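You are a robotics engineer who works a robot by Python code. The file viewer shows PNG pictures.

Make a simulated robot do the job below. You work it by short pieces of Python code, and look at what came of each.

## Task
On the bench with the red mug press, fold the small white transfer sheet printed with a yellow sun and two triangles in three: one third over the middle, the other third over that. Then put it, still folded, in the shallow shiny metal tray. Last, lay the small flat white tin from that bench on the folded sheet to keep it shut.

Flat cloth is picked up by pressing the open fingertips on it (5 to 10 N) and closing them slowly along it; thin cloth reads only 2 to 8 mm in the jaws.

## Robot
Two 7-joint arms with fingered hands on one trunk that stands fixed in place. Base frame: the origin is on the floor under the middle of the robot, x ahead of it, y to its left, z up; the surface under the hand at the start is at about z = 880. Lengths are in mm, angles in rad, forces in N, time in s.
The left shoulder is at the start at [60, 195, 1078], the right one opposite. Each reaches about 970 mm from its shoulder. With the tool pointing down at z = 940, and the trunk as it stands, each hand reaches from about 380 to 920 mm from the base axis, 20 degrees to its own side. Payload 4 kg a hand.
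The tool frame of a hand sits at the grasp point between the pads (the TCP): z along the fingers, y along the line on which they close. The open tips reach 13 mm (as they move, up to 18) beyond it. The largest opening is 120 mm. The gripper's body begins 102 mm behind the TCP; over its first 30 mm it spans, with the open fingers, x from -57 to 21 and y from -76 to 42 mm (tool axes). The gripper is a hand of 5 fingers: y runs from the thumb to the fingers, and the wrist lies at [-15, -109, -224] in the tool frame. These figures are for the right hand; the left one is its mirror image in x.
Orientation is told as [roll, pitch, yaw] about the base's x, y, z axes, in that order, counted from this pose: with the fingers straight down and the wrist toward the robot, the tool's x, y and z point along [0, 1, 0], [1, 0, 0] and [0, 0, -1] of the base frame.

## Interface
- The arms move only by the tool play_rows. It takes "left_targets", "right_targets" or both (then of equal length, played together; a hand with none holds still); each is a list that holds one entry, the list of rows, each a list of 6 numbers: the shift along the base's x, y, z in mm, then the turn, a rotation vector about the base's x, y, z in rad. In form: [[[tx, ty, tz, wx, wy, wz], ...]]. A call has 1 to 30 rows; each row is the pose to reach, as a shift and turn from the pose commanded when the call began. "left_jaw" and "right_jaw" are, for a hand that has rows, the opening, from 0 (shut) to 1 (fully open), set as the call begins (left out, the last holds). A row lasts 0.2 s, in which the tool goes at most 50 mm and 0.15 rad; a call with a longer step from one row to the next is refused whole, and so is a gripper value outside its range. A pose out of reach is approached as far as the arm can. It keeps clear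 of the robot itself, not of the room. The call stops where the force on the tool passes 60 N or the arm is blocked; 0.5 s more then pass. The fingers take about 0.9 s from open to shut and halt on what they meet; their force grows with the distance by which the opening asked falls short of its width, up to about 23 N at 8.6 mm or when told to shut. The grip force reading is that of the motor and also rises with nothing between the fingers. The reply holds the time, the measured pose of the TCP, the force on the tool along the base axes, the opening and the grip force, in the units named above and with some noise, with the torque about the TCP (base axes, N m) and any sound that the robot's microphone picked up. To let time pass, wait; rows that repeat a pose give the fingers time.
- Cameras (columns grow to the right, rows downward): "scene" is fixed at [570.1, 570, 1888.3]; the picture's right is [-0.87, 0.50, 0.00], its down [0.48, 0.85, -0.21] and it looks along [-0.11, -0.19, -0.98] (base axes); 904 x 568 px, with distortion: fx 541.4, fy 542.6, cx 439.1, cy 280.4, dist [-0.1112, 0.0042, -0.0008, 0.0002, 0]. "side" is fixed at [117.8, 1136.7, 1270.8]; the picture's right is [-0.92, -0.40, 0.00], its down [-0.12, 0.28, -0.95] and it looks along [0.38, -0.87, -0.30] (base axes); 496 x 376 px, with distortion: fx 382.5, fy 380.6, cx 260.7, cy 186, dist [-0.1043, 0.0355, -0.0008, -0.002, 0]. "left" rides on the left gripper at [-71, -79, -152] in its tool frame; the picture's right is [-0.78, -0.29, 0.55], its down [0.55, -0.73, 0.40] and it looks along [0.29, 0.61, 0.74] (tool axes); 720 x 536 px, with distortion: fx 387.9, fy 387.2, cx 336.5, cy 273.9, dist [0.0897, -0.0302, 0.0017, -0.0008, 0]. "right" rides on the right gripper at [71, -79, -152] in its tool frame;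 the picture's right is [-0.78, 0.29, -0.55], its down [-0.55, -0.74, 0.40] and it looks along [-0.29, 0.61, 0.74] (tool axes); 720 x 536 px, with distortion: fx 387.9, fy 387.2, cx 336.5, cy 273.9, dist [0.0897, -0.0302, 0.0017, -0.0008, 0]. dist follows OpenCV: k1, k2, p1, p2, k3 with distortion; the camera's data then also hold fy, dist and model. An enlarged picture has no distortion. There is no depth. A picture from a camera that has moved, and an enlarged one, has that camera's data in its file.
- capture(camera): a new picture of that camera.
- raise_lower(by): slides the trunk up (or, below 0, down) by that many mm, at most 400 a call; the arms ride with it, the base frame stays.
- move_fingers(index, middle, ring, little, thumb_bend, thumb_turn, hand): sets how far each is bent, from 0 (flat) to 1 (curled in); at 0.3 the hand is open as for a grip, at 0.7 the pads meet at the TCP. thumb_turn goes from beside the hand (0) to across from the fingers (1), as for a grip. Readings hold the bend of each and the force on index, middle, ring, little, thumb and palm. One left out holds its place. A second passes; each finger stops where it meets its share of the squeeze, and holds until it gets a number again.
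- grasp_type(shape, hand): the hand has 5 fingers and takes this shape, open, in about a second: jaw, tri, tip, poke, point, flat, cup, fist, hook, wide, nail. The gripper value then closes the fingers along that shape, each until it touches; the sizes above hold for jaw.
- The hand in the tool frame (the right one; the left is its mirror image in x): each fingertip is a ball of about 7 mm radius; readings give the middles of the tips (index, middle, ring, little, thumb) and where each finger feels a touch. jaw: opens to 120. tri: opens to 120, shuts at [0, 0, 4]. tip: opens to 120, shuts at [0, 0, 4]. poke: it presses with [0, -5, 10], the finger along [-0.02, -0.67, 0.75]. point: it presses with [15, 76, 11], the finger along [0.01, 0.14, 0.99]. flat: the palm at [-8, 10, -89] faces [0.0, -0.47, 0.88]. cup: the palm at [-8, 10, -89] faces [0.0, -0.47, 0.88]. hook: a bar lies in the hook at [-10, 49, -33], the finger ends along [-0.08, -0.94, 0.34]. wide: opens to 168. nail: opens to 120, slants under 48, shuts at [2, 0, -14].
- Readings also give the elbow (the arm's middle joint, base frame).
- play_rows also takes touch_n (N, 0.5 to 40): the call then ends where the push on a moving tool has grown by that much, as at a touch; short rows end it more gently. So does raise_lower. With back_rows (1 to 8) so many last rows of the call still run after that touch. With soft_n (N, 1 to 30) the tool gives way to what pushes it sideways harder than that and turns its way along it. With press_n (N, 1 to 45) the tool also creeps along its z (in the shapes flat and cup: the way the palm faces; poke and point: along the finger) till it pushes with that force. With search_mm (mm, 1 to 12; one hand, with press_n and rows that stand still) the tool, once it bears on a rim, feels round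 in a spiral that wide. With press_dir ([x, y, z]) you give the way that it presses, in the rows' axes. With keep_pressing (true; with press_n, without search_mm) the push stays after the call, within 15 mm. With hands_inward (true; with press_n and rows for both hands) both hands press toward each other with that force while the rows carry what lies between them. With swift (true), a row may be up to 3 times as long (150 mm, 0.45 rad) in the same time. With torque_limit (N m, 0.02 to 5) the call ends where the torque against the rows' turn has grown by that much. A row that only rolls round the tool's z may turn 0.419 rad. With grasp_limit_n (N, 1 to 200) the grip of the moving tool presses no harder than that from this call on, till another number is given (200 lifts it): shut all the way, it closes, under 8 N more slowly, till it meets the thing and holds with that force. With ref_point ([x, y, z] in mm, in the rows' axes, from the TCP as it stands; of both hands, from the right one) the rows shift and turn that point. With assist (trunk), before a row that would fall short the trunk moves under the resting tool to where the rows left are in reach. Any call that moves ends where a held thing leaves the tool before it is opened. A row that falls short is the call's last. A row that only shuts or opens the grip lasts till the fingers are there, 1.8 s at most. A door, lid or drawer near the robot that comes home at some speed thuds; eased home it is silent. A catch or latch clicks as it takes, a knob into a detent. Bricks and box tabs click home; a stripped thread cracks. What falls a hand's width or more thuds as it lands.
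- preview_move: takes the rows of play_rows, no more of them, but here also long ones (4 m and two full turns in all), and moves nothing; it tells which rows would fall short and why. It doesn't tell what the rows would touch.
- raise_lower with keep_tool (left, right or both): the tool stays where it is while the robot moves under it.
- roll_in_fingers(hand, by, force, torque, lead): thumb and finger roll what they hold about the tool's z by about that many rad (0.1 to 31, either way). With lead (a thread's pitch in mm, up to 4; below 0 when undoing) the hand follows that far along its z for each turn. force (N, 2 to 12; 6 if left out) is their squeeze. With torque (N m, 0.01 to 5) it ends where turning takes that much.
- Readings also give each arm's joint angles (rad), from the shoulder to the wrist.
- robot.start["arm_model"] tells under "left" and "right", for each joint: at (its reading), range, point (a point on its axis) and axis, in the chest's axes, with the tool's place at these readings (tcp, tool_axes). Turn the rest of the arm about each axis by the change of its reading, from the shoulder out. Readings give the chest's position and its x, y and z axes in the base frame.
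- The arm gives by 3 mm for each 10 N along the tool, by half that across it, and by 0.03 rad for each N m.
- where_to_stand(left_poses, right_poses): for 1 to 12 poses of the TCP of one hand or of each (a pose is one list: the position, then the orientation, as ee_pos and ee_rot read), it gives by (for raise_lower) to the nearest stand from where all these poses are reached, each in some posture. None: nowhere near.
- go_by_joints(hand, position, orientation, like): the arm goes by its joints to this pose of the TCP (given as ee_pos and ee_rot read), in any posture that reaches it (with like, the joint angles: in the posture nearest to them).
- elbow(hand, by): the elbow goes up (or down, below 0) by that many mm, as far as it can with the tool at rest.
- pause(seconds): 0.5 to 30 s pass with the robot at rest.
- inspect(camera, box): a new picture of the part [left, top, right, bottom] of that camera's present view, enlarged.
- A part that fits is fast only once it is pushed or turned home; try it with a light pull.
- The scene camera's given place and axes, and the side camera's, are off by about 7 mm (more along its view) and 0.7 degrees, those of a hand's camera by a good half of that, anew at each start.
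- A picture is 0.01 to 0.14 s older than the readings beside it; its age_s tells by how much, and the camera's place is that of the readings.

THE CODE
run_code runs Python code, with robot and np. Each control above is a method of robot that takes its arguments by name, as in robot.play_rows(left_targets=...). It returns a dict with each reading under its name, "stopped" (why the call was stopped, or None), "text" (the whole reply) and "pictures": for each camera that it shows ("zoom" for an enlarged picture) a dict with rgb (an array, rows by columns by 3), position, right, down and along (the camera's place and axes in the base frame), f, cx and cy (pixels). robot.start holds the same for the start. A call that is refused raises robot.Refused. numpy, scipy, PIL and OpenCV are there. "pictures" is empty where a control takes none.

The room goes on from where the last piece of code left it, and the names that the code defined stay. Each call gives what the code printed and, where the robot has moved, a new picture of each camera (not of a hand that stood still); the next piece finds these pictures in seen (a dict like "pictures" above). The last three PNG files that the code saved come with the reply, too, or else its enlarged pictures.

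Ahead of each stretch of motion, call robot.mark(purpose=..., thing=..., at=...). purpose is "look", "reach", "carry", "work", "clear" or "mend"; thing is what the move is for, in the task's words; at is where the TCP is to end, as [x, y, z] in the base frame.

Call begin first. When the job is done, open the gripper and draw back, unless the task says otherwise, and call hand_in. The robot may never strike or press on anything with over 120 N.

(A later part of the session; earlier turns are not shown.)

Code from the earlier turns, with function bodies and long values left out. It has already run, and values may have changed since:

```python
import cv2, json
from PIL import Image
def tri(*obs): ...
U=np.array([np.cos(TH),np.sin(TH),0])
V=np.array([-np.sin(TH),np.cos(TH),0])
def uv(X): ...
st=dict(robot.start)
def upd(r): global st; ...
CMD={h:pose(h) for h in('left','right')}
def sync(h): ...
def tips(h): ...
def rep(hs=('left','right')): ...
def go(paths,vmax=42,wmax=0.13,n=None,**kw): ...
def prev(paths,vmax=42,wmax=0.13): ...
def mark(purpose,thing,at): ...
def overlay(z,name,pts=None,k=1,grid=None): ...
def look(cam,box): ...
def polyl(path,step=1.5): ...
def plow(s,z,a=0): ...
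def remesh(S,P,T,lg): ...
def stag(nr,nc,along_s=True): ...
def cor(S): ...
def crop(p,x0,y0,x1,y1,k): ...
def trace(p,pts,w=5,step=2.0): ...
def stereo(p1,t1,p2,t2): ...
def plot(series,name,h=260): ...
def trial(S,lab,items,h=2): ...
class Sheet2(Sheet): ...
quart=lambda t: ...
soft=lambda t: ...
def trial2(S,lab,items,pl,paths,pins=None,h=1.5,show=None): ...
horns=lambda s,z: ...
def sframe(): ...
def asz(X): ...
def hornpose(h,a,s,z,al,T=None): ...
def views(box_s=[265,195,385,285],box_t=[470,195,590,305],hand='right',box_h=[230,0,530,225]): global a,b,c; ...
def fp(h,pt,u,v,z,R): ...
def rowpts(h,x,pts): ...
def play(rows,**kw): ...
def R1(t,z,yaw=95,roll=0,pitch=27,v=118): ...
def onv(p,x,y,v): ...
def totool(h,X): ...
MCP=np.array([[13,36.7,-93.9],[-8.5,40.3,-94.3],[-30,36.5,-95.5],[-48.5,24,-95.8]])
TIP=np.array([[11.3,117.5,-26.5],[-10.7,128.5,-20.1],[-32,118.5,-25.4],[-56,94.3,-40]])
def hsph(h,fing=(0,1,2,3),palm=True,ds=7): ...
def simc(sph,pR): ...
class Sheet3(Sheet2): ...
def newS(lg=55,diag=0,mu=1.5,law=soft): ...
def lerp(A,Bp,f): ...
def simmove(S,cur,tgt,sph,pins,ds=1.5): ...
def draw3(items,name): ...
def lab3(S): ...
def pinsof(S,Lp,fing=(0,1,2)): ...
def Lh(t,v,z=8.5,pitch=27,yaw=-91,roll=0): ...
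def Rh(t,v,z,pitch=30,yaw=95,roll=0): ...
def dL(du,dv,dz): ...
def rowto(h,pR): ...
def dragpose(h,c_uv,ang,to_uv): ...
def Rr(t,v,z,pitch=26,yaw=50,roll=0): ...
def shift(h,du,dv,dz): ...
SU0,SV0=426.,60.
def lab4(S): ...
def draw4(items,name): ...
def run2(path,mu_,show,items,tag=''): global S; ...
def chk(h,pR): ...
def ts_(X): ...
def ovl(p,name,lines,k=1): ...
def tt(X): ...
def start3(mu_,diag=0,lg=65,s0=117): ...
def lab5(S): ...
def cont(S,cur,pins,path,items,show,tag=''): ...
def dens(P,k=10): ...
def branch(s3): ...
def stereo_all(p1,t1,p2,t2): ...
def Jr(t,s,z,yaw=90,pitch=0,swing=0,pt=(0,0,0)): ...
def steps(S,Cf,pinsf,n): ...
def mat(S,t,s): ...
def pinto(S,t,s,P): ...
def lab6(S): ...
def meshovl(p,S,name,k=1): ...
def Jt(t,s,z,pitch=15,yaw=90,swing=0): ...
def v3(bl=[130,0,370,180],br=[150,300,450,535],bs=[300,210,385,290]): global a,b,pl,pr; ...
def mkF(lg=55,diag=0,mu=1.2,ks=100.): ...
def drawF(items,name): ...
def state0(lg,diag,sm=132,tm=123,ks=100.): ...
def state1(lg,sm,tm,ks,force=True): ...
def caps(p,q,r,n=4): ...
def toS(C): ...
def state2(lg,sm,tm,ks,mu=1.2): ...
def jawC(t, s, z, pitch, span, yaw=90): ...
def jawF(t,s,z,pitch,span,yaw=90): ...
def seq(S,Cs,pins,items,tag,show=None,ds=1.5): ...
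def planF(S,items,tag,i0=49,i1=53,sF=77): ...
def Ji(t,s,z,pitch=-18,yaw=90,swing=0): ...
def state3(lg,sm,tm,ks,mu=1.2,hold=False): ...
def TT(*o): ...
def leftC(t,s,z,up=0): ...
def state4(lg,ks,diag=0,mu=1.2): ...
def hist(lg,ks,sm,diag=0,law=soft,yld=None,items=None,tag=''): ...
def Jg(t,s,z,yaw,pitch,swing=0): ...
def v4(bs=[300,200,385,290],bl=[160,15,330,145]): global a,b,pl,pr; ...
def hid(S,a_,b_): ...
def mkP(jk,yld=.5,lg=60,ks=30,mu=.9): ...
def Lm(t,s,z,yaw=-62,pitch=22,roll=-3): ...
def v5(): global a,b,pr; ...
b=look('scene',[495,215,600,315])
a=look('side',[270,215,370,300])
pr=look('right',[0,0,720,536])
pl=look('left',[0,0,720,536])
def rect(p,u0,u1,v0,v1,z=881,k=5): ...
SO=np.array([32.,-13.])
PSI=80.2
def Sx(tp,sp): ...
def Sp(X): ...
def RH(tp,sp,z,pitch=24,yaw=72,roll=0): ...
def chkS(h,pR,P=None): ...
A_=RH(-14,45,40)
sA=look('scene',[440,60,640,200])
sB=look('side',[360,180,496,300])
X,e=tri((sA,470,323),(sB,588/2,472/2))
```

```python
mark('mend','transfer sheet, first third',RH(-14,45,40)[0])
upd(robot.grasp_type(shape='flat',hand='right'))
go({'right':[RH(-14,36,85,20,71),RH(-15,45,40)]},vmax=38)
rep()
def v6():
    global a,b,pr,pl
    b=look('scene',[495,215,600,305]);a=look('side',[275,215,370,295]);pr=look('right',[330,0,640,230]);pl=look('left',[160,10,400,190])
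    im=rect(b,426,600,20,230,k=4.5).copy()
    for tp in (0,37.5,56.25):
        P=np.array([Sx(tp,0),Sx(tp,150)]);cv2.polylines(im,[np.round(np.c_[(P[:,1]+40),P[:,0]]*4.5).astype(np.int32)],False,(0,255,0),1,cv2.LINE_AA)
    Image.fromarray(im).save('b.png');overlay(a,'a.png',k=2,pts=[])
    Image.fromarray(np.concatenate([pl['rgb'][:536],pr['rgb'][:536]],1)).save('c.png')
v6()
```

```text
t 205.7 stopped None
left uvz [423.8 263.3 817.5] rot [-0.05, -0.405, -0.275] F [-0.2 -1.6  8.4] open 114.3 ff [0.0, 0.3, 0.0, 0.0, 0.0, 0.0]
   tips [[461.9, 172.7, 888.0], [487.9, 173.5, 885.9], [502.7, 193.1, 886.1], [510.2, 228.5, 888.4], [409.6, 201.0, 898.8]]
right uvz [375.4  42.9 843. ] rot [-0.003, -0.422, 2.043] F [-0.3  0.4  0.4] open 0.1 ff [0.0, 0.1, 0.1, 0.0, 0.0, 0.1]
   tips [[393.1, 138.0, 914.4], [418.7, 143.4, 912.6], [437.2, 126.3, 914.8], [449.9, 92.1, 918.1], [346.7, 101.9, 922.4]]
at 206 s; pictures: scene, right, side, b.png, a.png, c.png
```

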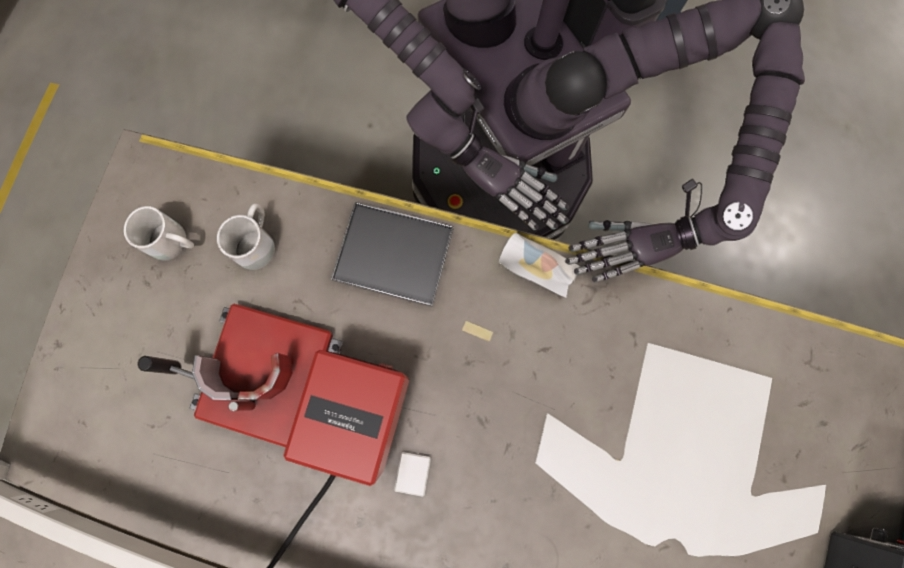

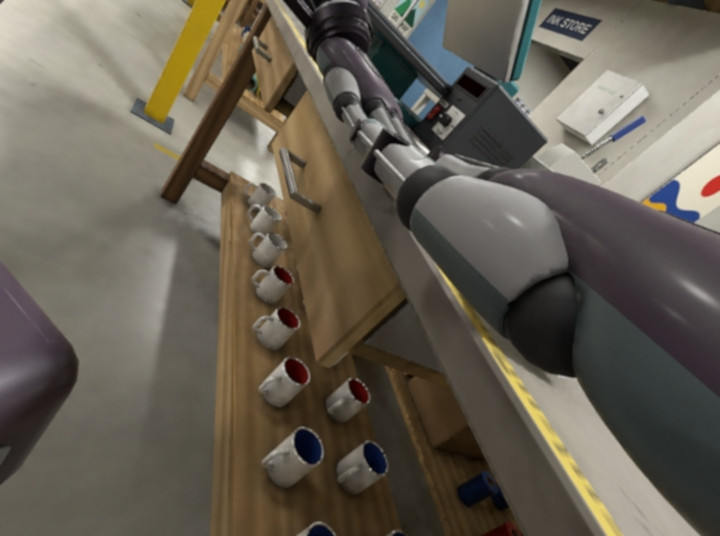

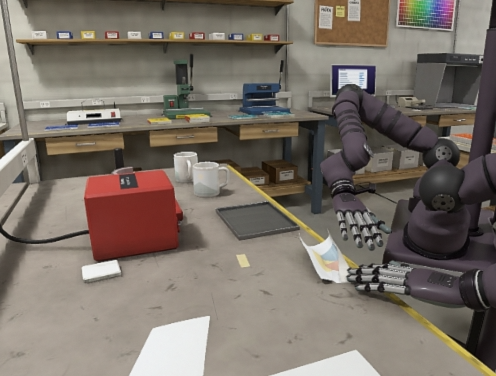

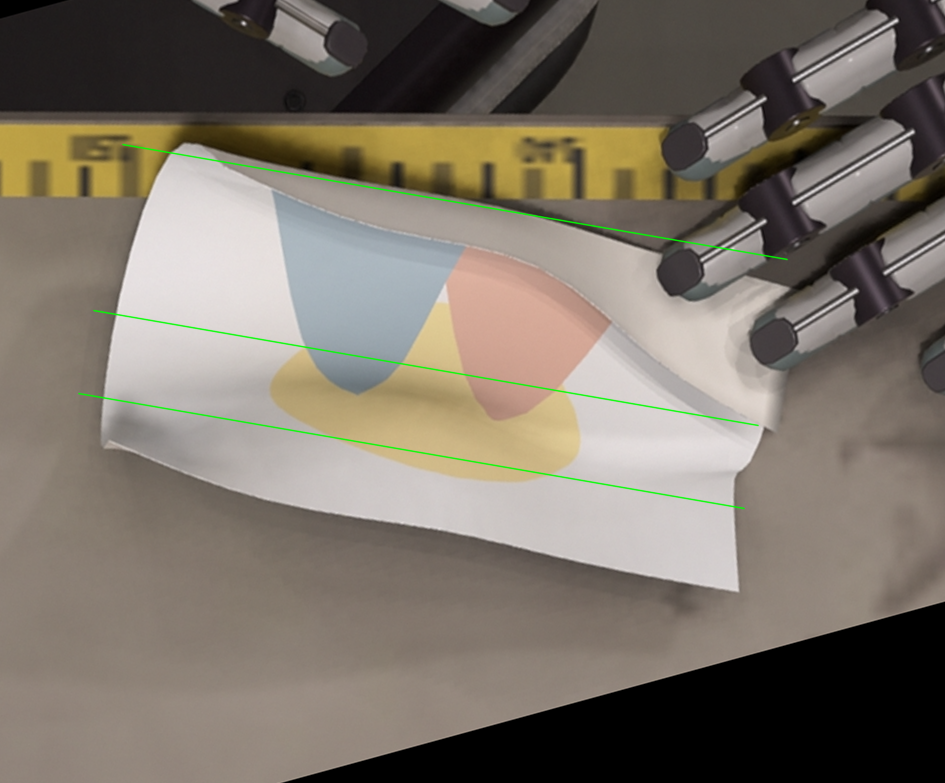

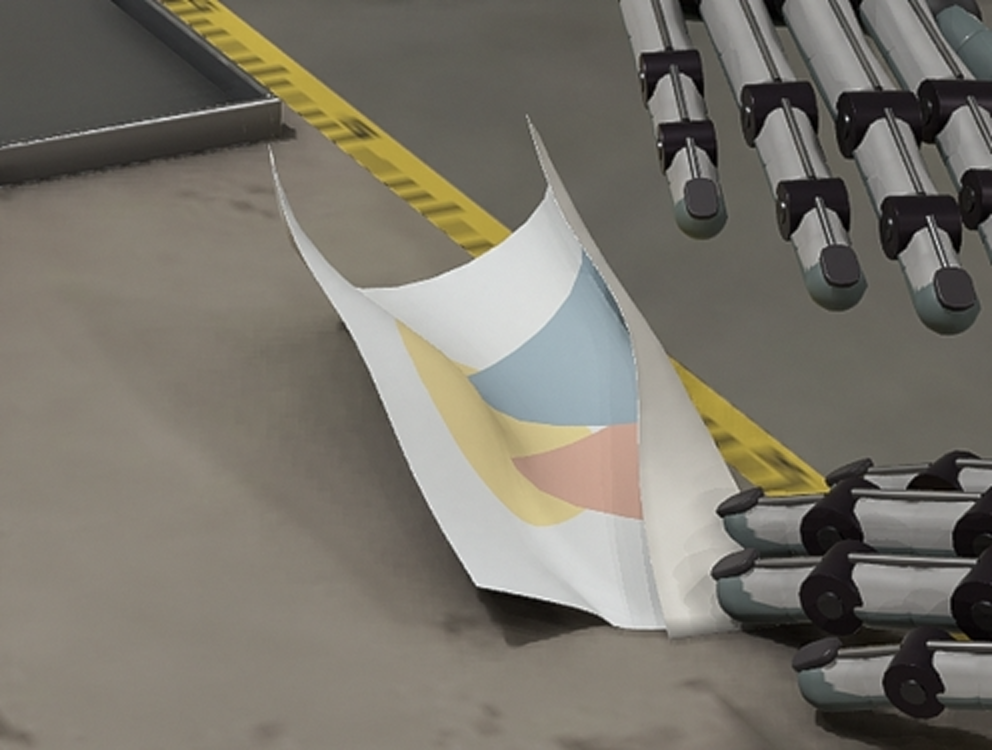

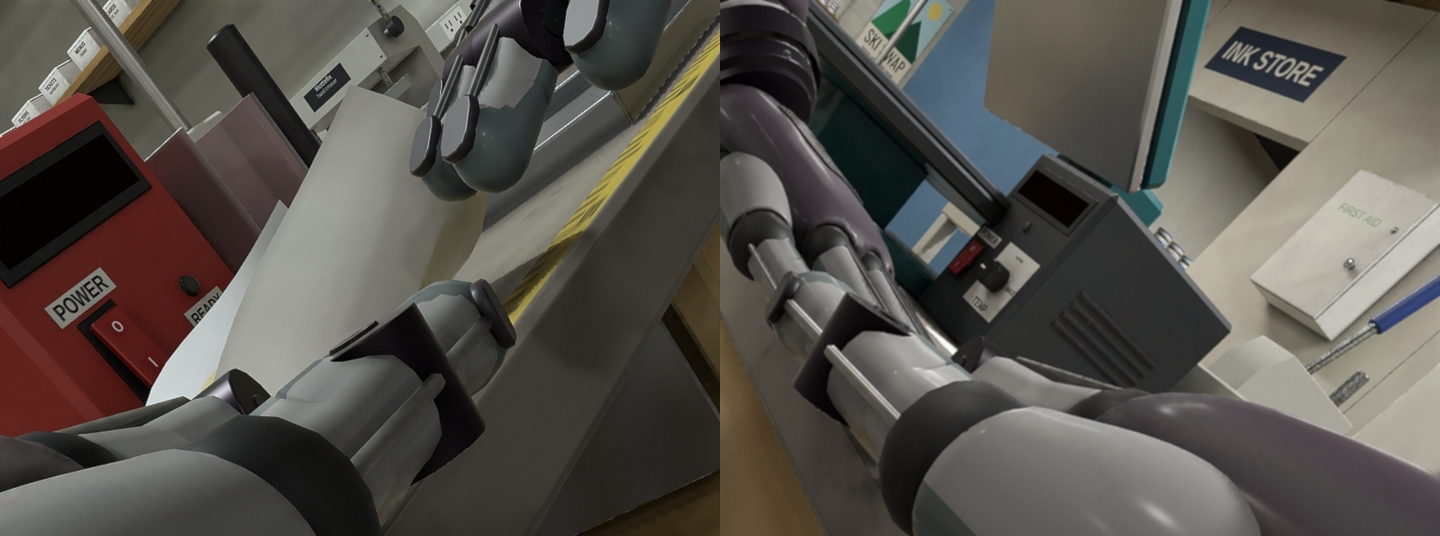

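```python
mark('work','transfer sheet, first third',RH(22,44,22,25,70,-3)[0])
go({'right':[RH(4,45,41,24,73),RH(16,45,35,24.5,73,-1),RH(22,44,22,25,71,-3)]},vmax=9)
rep(['right']);v6()
```

```text
t 207.6 stopped None
right uvz [405.7  41.9 827.6] rot [0.06, -0.438, 2.002] F [-0.7 -0.7  0.8] open 0.1 ff [0.0, 0.1, 0.0, 0.0, 0.0, 0.0]
   tips [[428.3, 134.2, 901.2], [453.9, 139.3, 898.3], [472.3, 121.9, 899.0], [484.5, 87.4, 900.6], [381.9, 98.5, 910.3]]
at 208 s; pictures: scene, right, side, b.png, a.png, c.png
```

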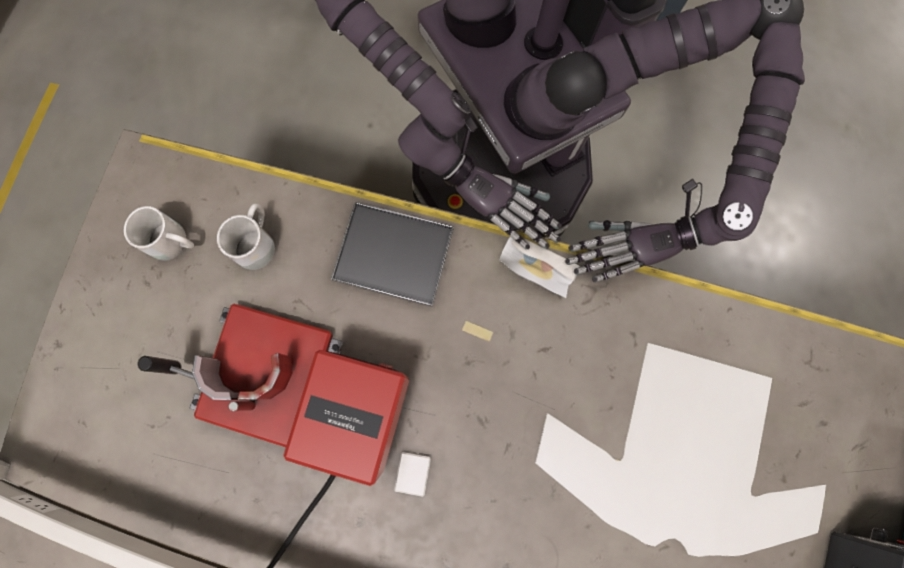

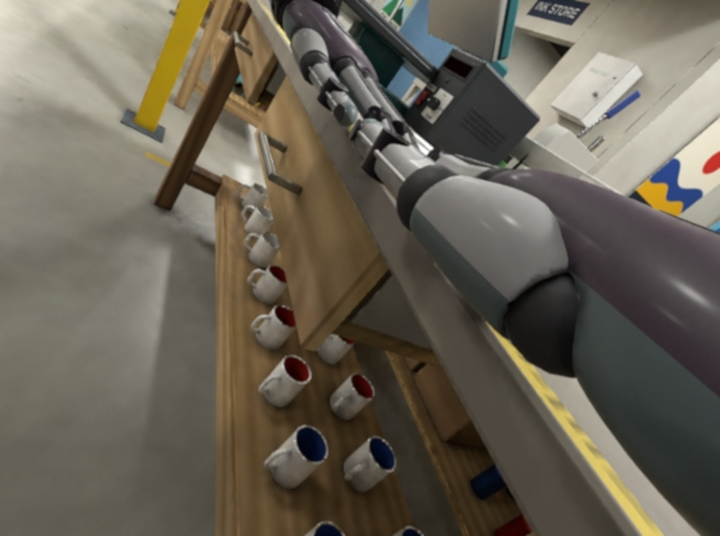

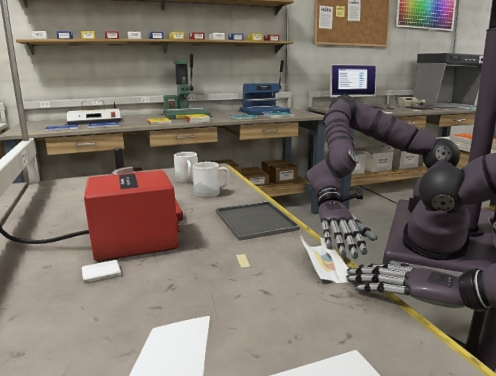

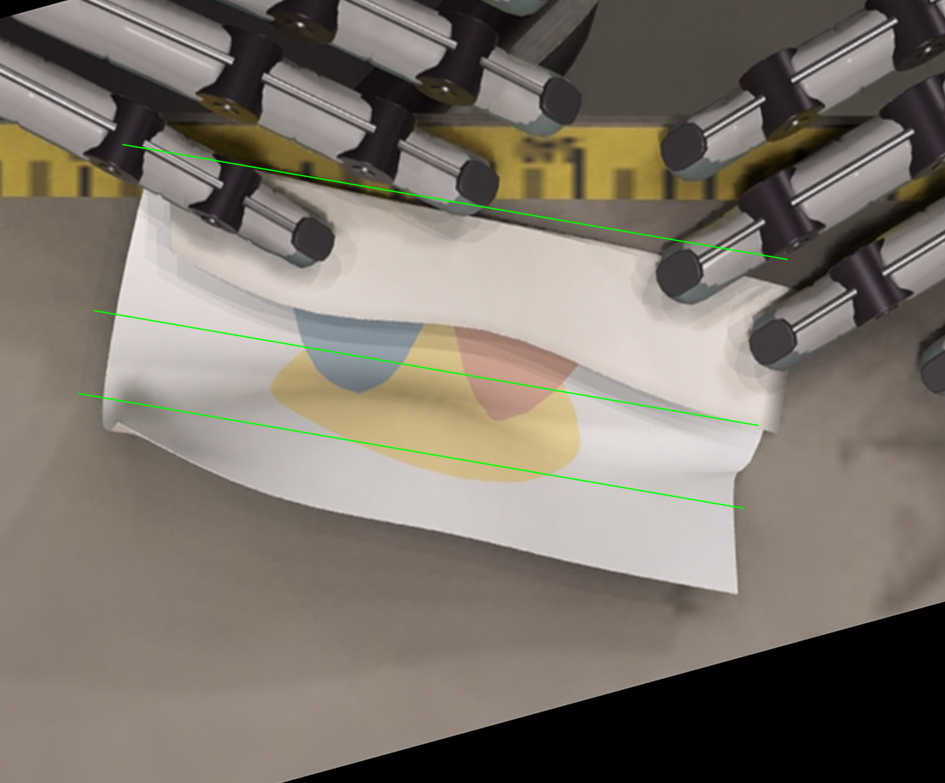

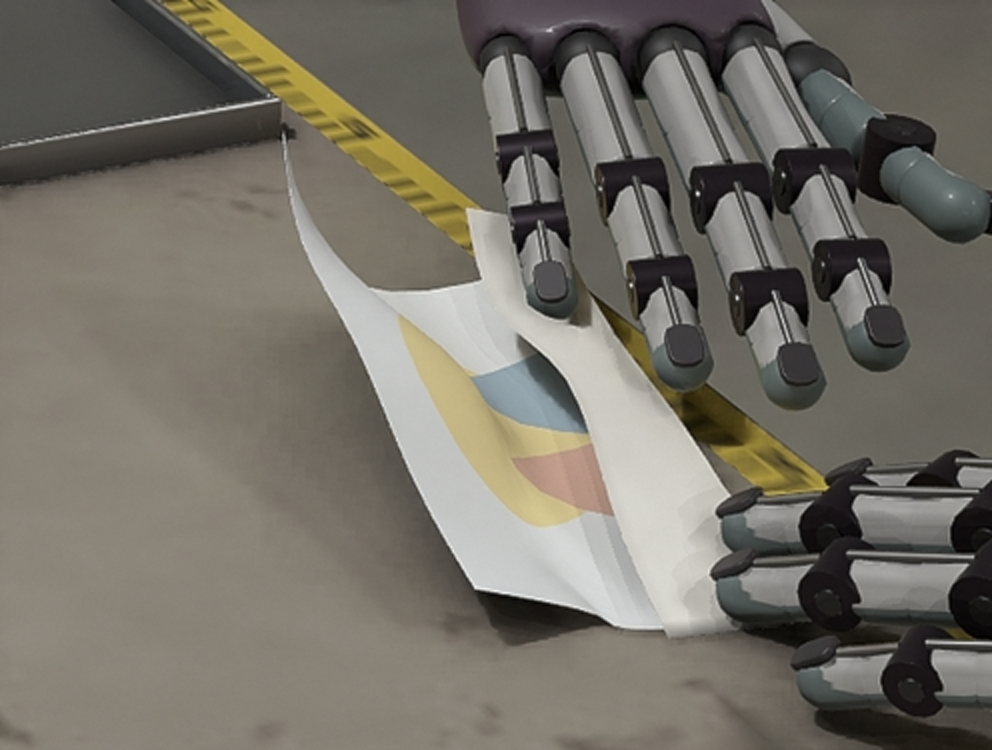

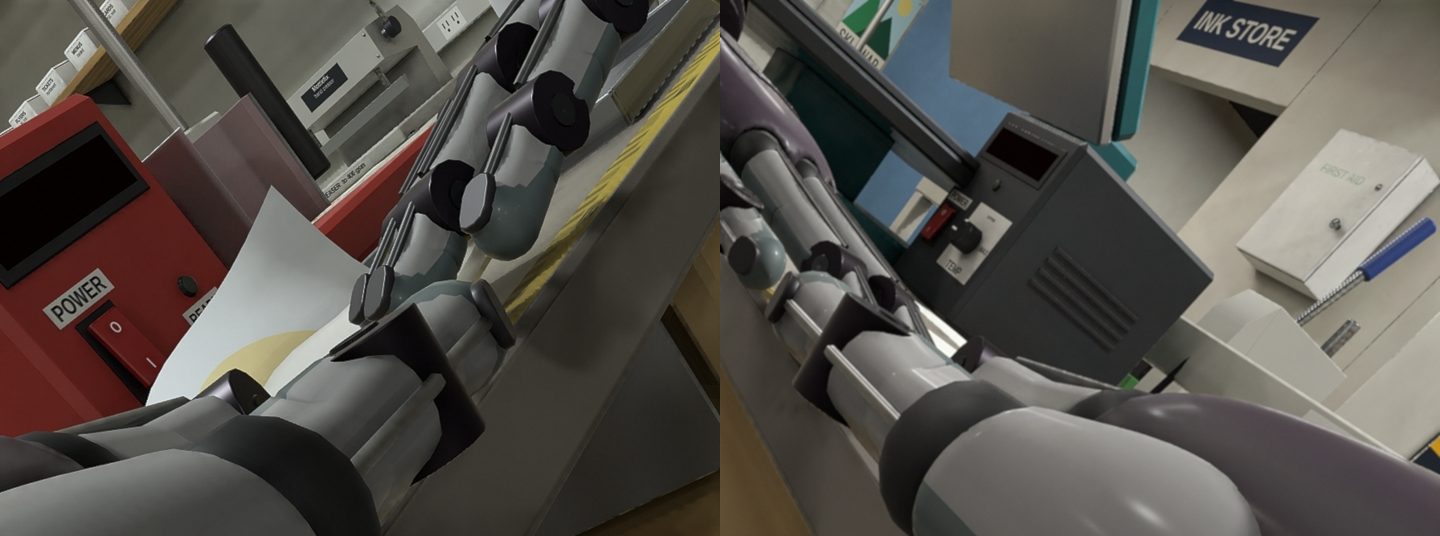

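```python
print(chkS('right',RH(26,43,7.5,24,52,-7)))
go({'right':[RH(23.5,44,13,25,69,-5),RH(25,44,10,24.5,60,-7),RH(26,43,8.5,24,52,-7)]},vmax=12,wmax=0.06)
rep(['right'])
play({'right':np.zeros((3,6))},press_n=7,press_dir=[0,0,-1],keep_pressing=True)
rep();print([Sp(ts_(x)).tolist() for x in tips('right')]);v6()
```

```text
[[-20, 98, 12], [4, 99, 8], [17, 79, 7], [26, 42, 7], [-66, 8, 41], [-19, -31, 30], [-178, -79, 54], [-123, -172, 97]]
t 209.6 stopped None
right uvz [396.6  69.2 821.8] rot [0.135, -0.423, 1.641] F [ 0.1 -0.3 -0.2] open 0.1 ff [0.1, 0.1, 0.0, 0.0, 0.1, 0.0]
   tips [[452.4, 146.9, 894.6], [478.1, 143.6, 890.0], [489.8, 121.2, 889.3], [490.3, 84.5, 889.7], [397.6, 127.9, 906.5]]
t 210.9 stopped None
left uvz [422.8 263.1 818.8] rot [-0.051, -0.406, -0.275] F [-0.6  0.4  7.1] open 114.3 ff [0.0, 0.2, 0.1, 0.1, 0.0, 0.0]
   tips [[460.9, 172.6, 889.4], [487.1, 172.6, 885.8], [501.0, 192.8, 887.2], [509.2, 228.4, 889.8], [408.6, 201.0, 900.2]]
right uvz [396.1  69.1 817.1] rot [0.126, -0.435, 1.645] F [-0.9  0.2  4.4] open 0.1 ff [0.0, 0.1, 0.0, 0.0, 0.0, 0.0]
   tips [[450.8, 146.5, 891.0], [477.7, 143.0, 887.8], [488.3, 119.8, 887.9], [489.6, 83.6, 887.3], [395.8, 127.4, 902.0]]
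[[-24.0, 96.8, 11.0], [3.1, 98.0, 7.8], [17.5, 76.9, 7.9], [24.9, 41.4, 7.3], [-75.0, 68.6, 22.0]]
at 211 s; pictures: scene, right, side, b.png, a.png, c.png
```

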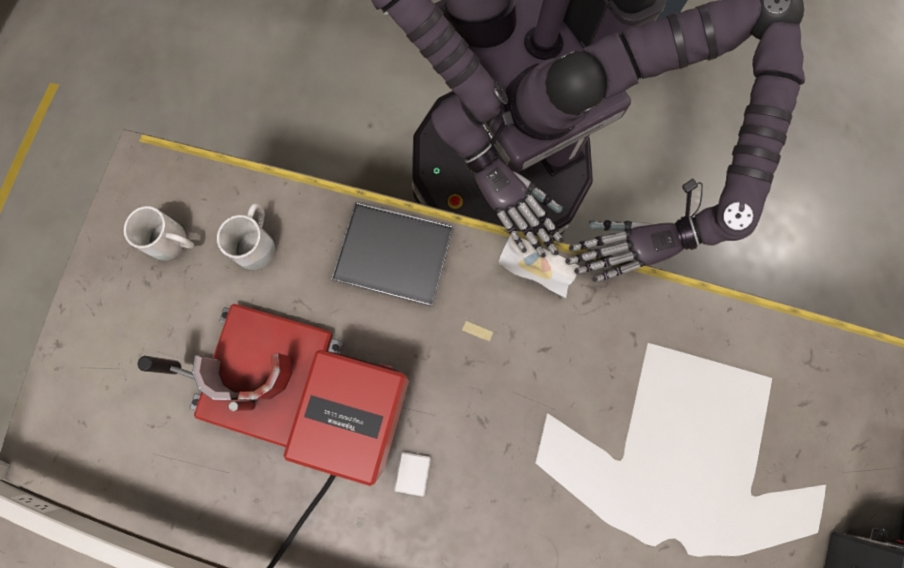

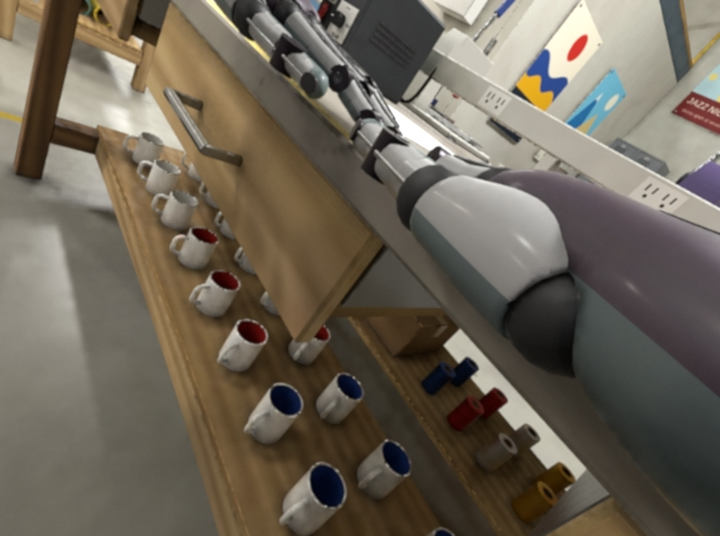

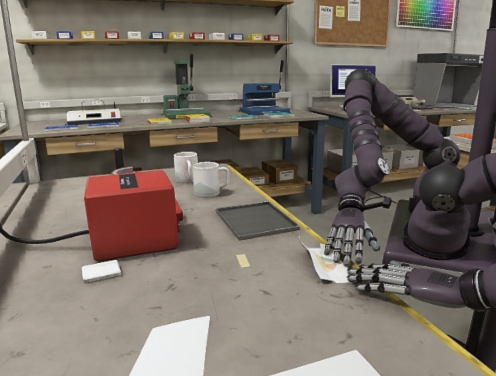

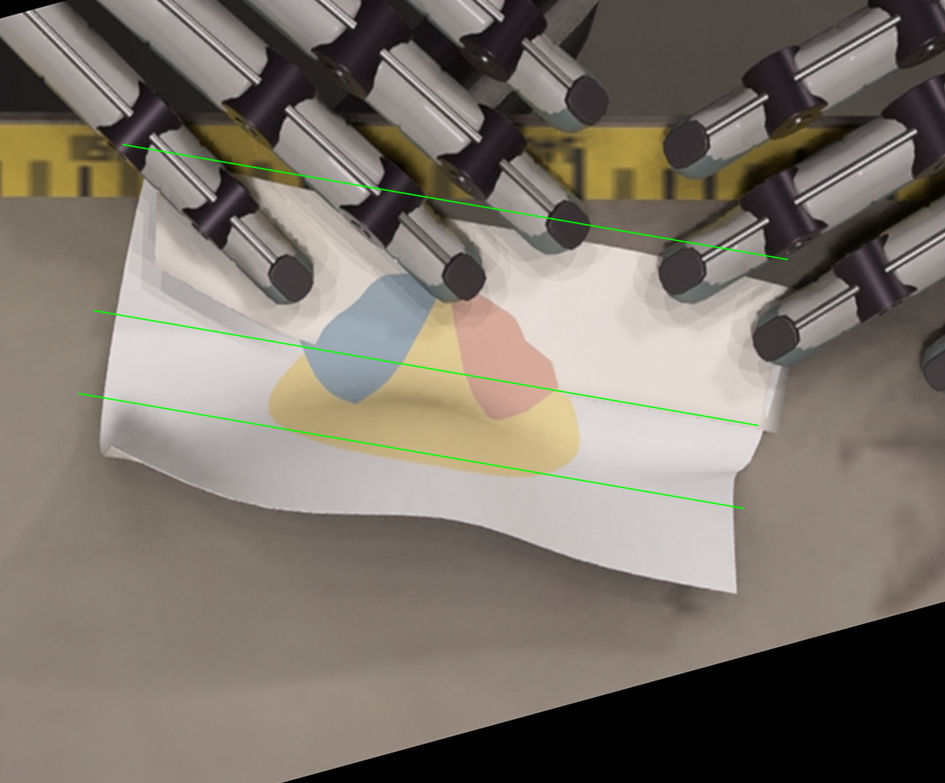

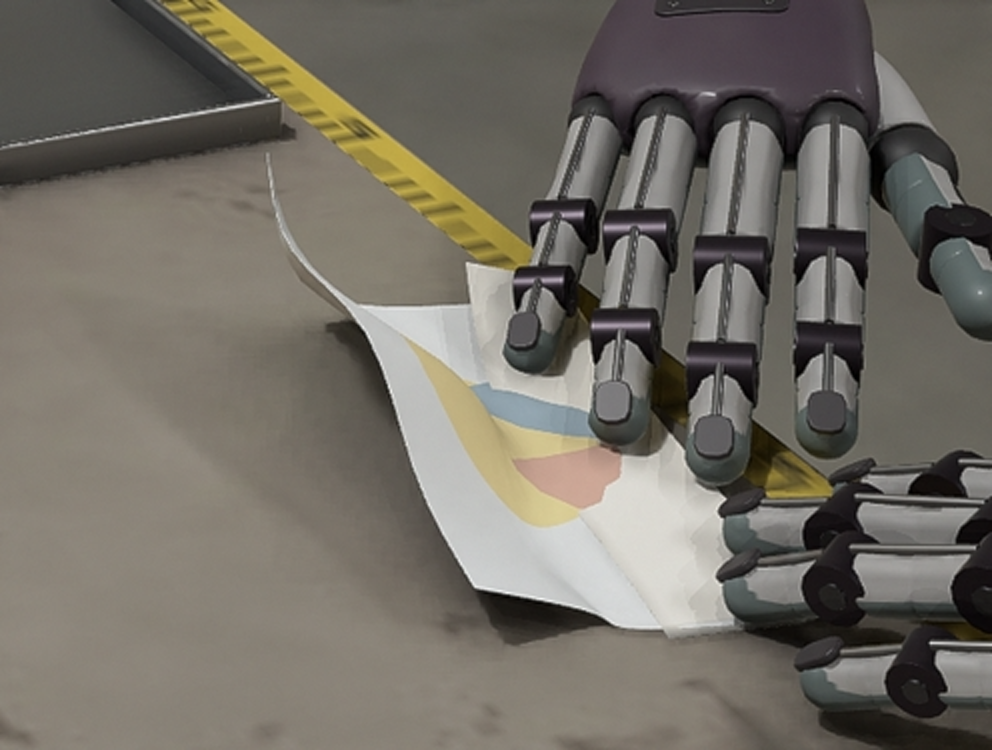

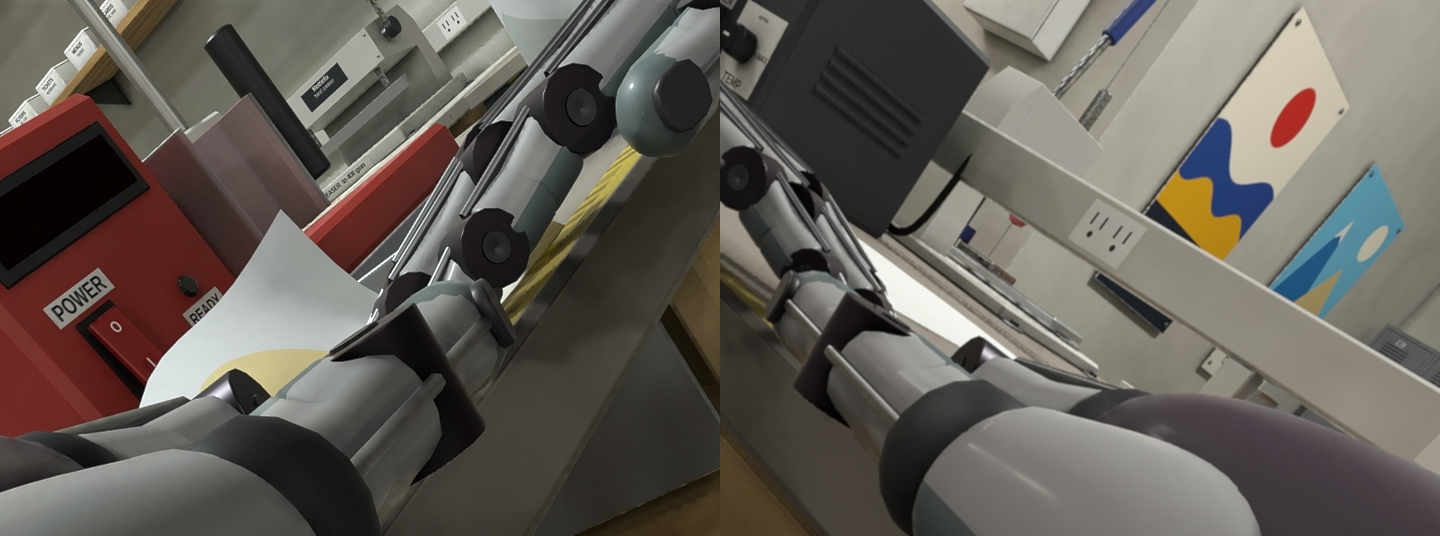

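```python
def LH(tp,sp,z,pitch=18,yaw=-85,roll=12):
    t,s_=Sx(tp,sp);return Lh(t,SV0+s_,z-.5,pitch,yaw,roll)
print(chkS('left',LH(67,139,7),np.array(st['left_fingertips'])))
sync('left')
w=[shift('left',2,6,22),LH(25,138,46,20,-72,4),LH(62,139,42,18,-84,11),LH(66,139,24)]
prev({'left':w})
mark('mend','transfer sheet, second third',LH(67,139,7)[0])
r=go({'left':w},vmax=30)
if r['stopped']:
    r=go({'left':w[1:]},vmax=30)
rep();v6()
```

```text
[[66, 138, 6], [92, 132, 7], [109, 148, 15], [123, 180, 26], [19, 176, 12], [32, 230, 44], [88, 258, 55], [-58, 339, 51], [-2, 406, 127]]
7 every row is in reach
left fingertips at the last pose, as now bent (base frame): [[265.0, 509.0, 898.0], [290.0, 519.0, 899.0], [295.0, 542.0, 907.0], [287.0, 576.0, 919.0], [206.0, 512.0, 906.0]]
t 213.1 stopped None
left uvz [563.3 278.  843.5] rot [0.214, -0.282, -0.761] F [0.6 0.1 0.2] open 114.3 ff [0.1, 0.1, 0.1, 0.0, 0.0, 0.1]
   tips [[548.4, 171.0, 897.8], [573.0, 161.6, 900.8], [592.2, 172.6, 906.5], [612.0, 202.4, 918.4], [508.9, 216.0, 905.8]]
right uvz [397.3  68.2 817.2] rot [0.12, -0.448, 1.646] F [-0.1  0.3  7.5] open 0.1 ff [0.1, 0.1, 0.0, 0.0, 0.1, 0.0]
   tips [[451.2, 145.0, 892.3], [477.5, 141.7, 888.4], [487.4, 119.0, 887.8], [489.0, 81.9, 887.4], [396.0, 125.9, 902.5]]
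at 213 s; pictures: scene, left, side, b.png, a.png, c.png
```

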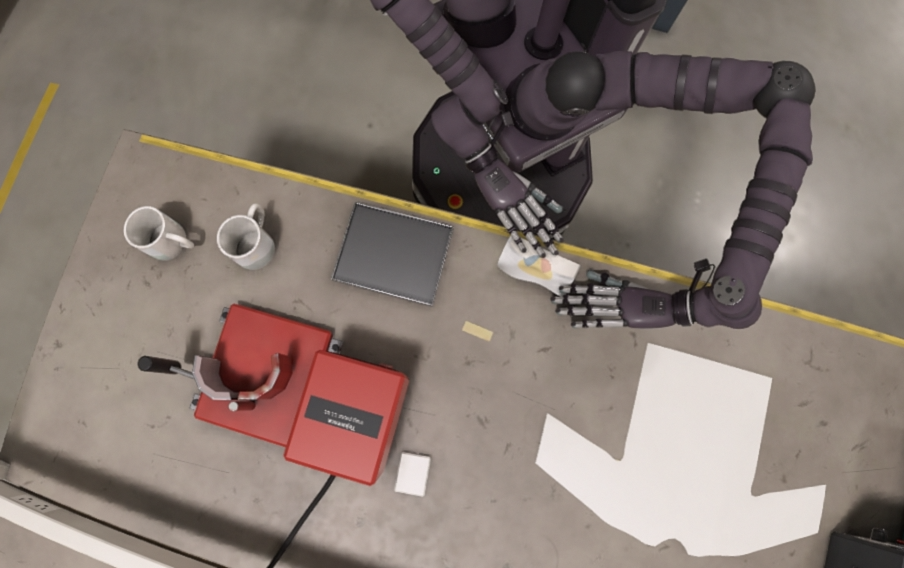

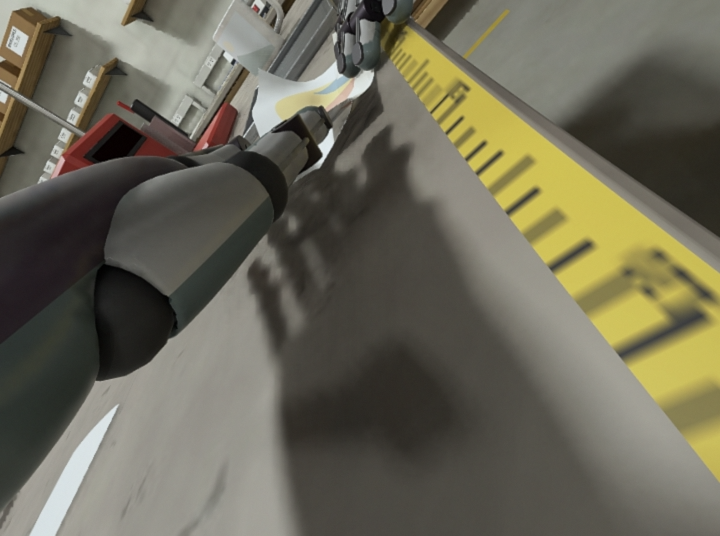

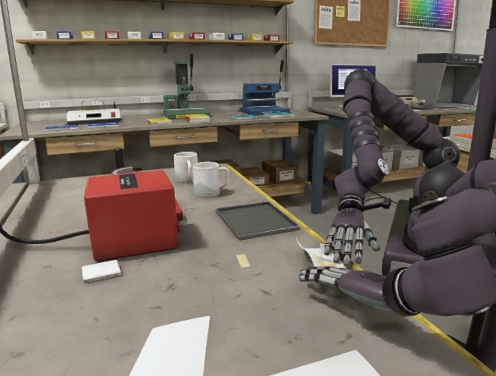

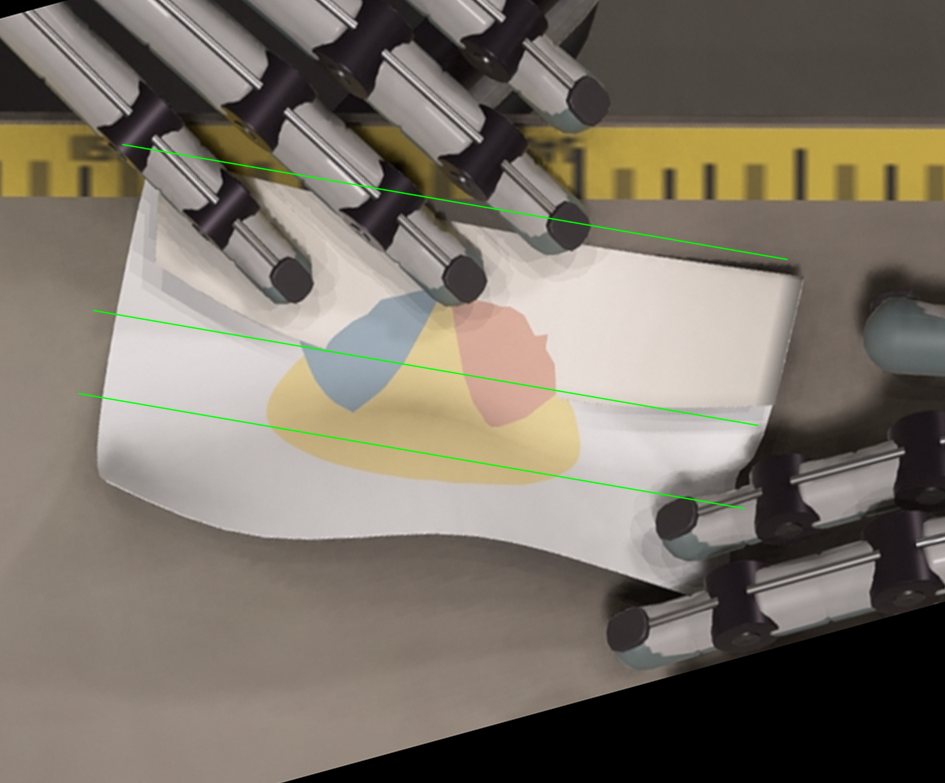

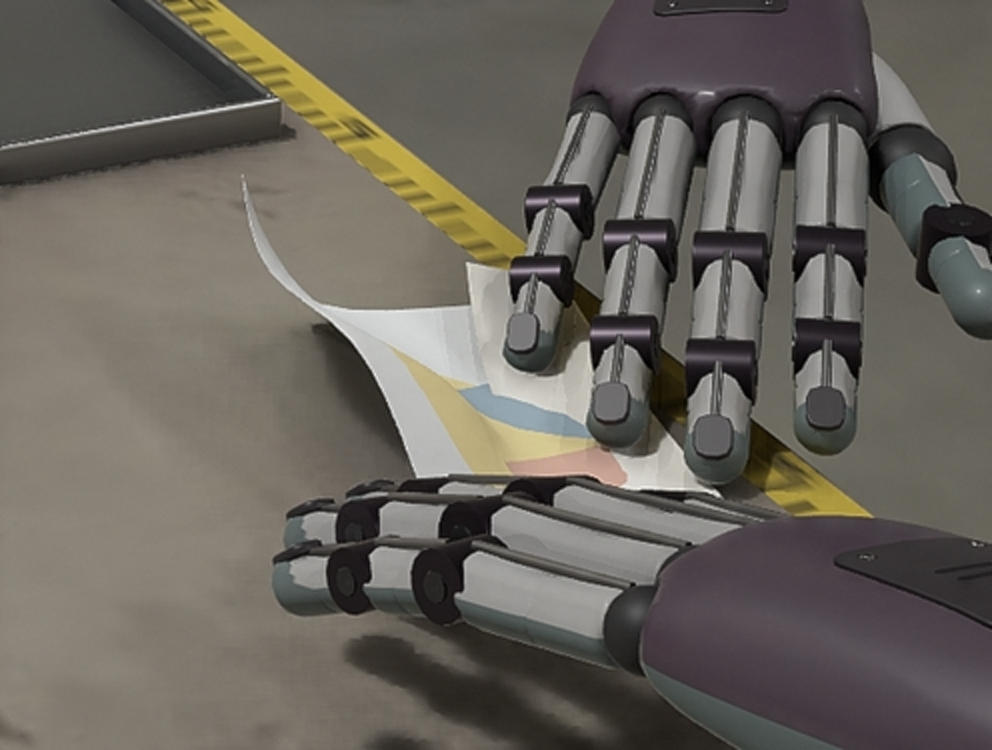

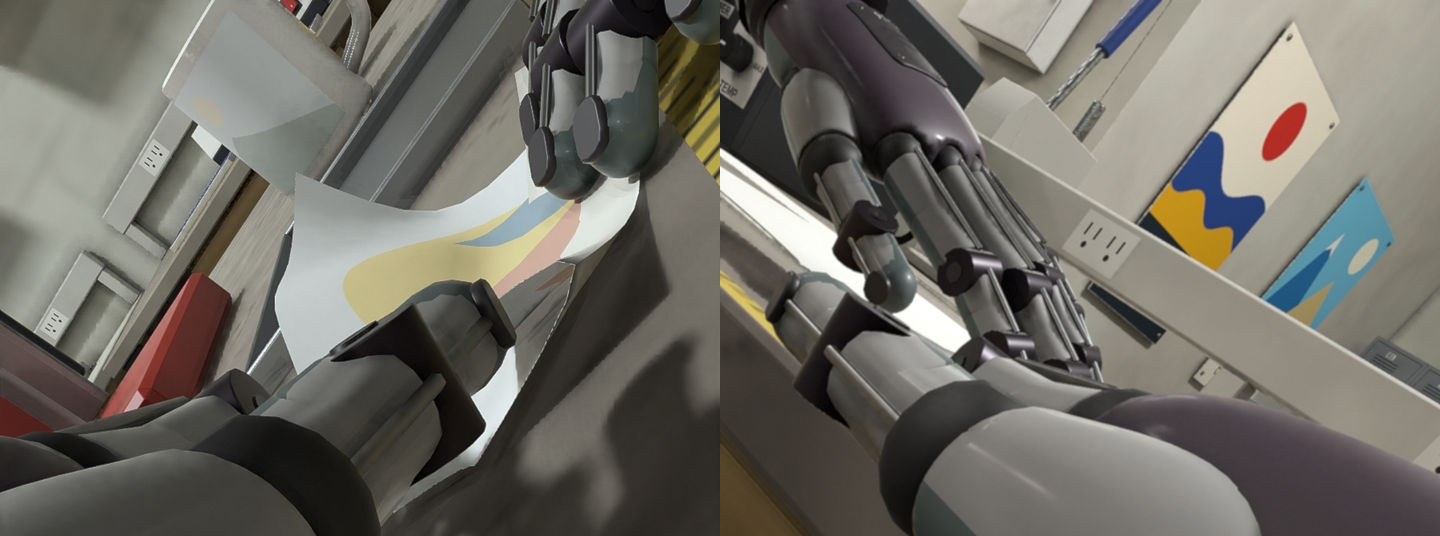

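```python
sync('left')
print([Sp(ts_(x)).tolist() for x in tips('left')])
mark('mend','transfer sheet, second third',LH(104,139,7)[0])
go({'left':[LH(69,138,8)]},vmax=8)
rep(['left'])
et=np.sin(np.radians(PSI))*U-np.cos(np.radians(PSI))*V;es=np.cos(np.radians(PSI))*U+np.sin(np.radians(PSI))*V
rows_=np.array([np.r_[et*d,0,0,0] for d in [0,0,2,5,9,13,17,21,24]])
play({'left':rows_},press_n=4,press_dir=[0,0,-1])
rep();print([Sp(ts_(x)).tolist() for x in tips('left')]);v6()
```

```text
[[68.0, 137.6, 17.8], [93.8, 132.5, 20.8], [110.9, 146.6, 26.5], [125.3, 179.3, 38.4], [21.4, 175.2, 25.8]]
t 214.3 stopped None
left uvz [563.  275.9 830.9] rot [0.217, -0.311, -0.763] F [0.4 0.3 1.9] open 114.3 ff [0.1, 0.1, 0.1, 0.0, 0.0, 0.0]
   tips [[548.6, 170.5, 889.2], [572.4, 161.1, 891.6], [591.5, 172.4, 897.0], [611.3, 202.4, 908.2], [508.3, 215.8, 894.7]]
t 216.6 stopped None
left uvz [585.7 271.3 828.7] rot [0.217, -0.314, -0.768] F [-2.   0.6  2.5] open 0.0 ff [0.2, 0.1, 0.0, 0.1, 0.1, 0.1]
   tips [[570.8, 166.1, 887.3], [594.5, 156.7, 889.7], [613.7, 167.8, 895.1], [633.7, 197.8, 906.2], [530.7, 211.6, 892.7]]
right uvz [397.3  70.  815.4] rot [0.12, -0.439, 1.646] F [0.8 1.5 6.5] open 0.1 ff [0.0, 0.1, 0.0, 0.1, 0.0, 0.0]
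   tips [[451.6, 147.3, 889.6], [478.0, 144.1, 884.9], [489.9, 120.9, 885.0], [489.0, 84.7, 885.0], [396.5, 128.4, 900.3]]
[[90.9, 136.6, 7.3], [115.8, 131.3, 9.7], [132.9, 145.5, 15.1], [147.5, 178.5, 26.2], [43.6, 174.6, 12.7]]
at 217 s; pictures: scene, left, side, b.png, a.png, c.png
```

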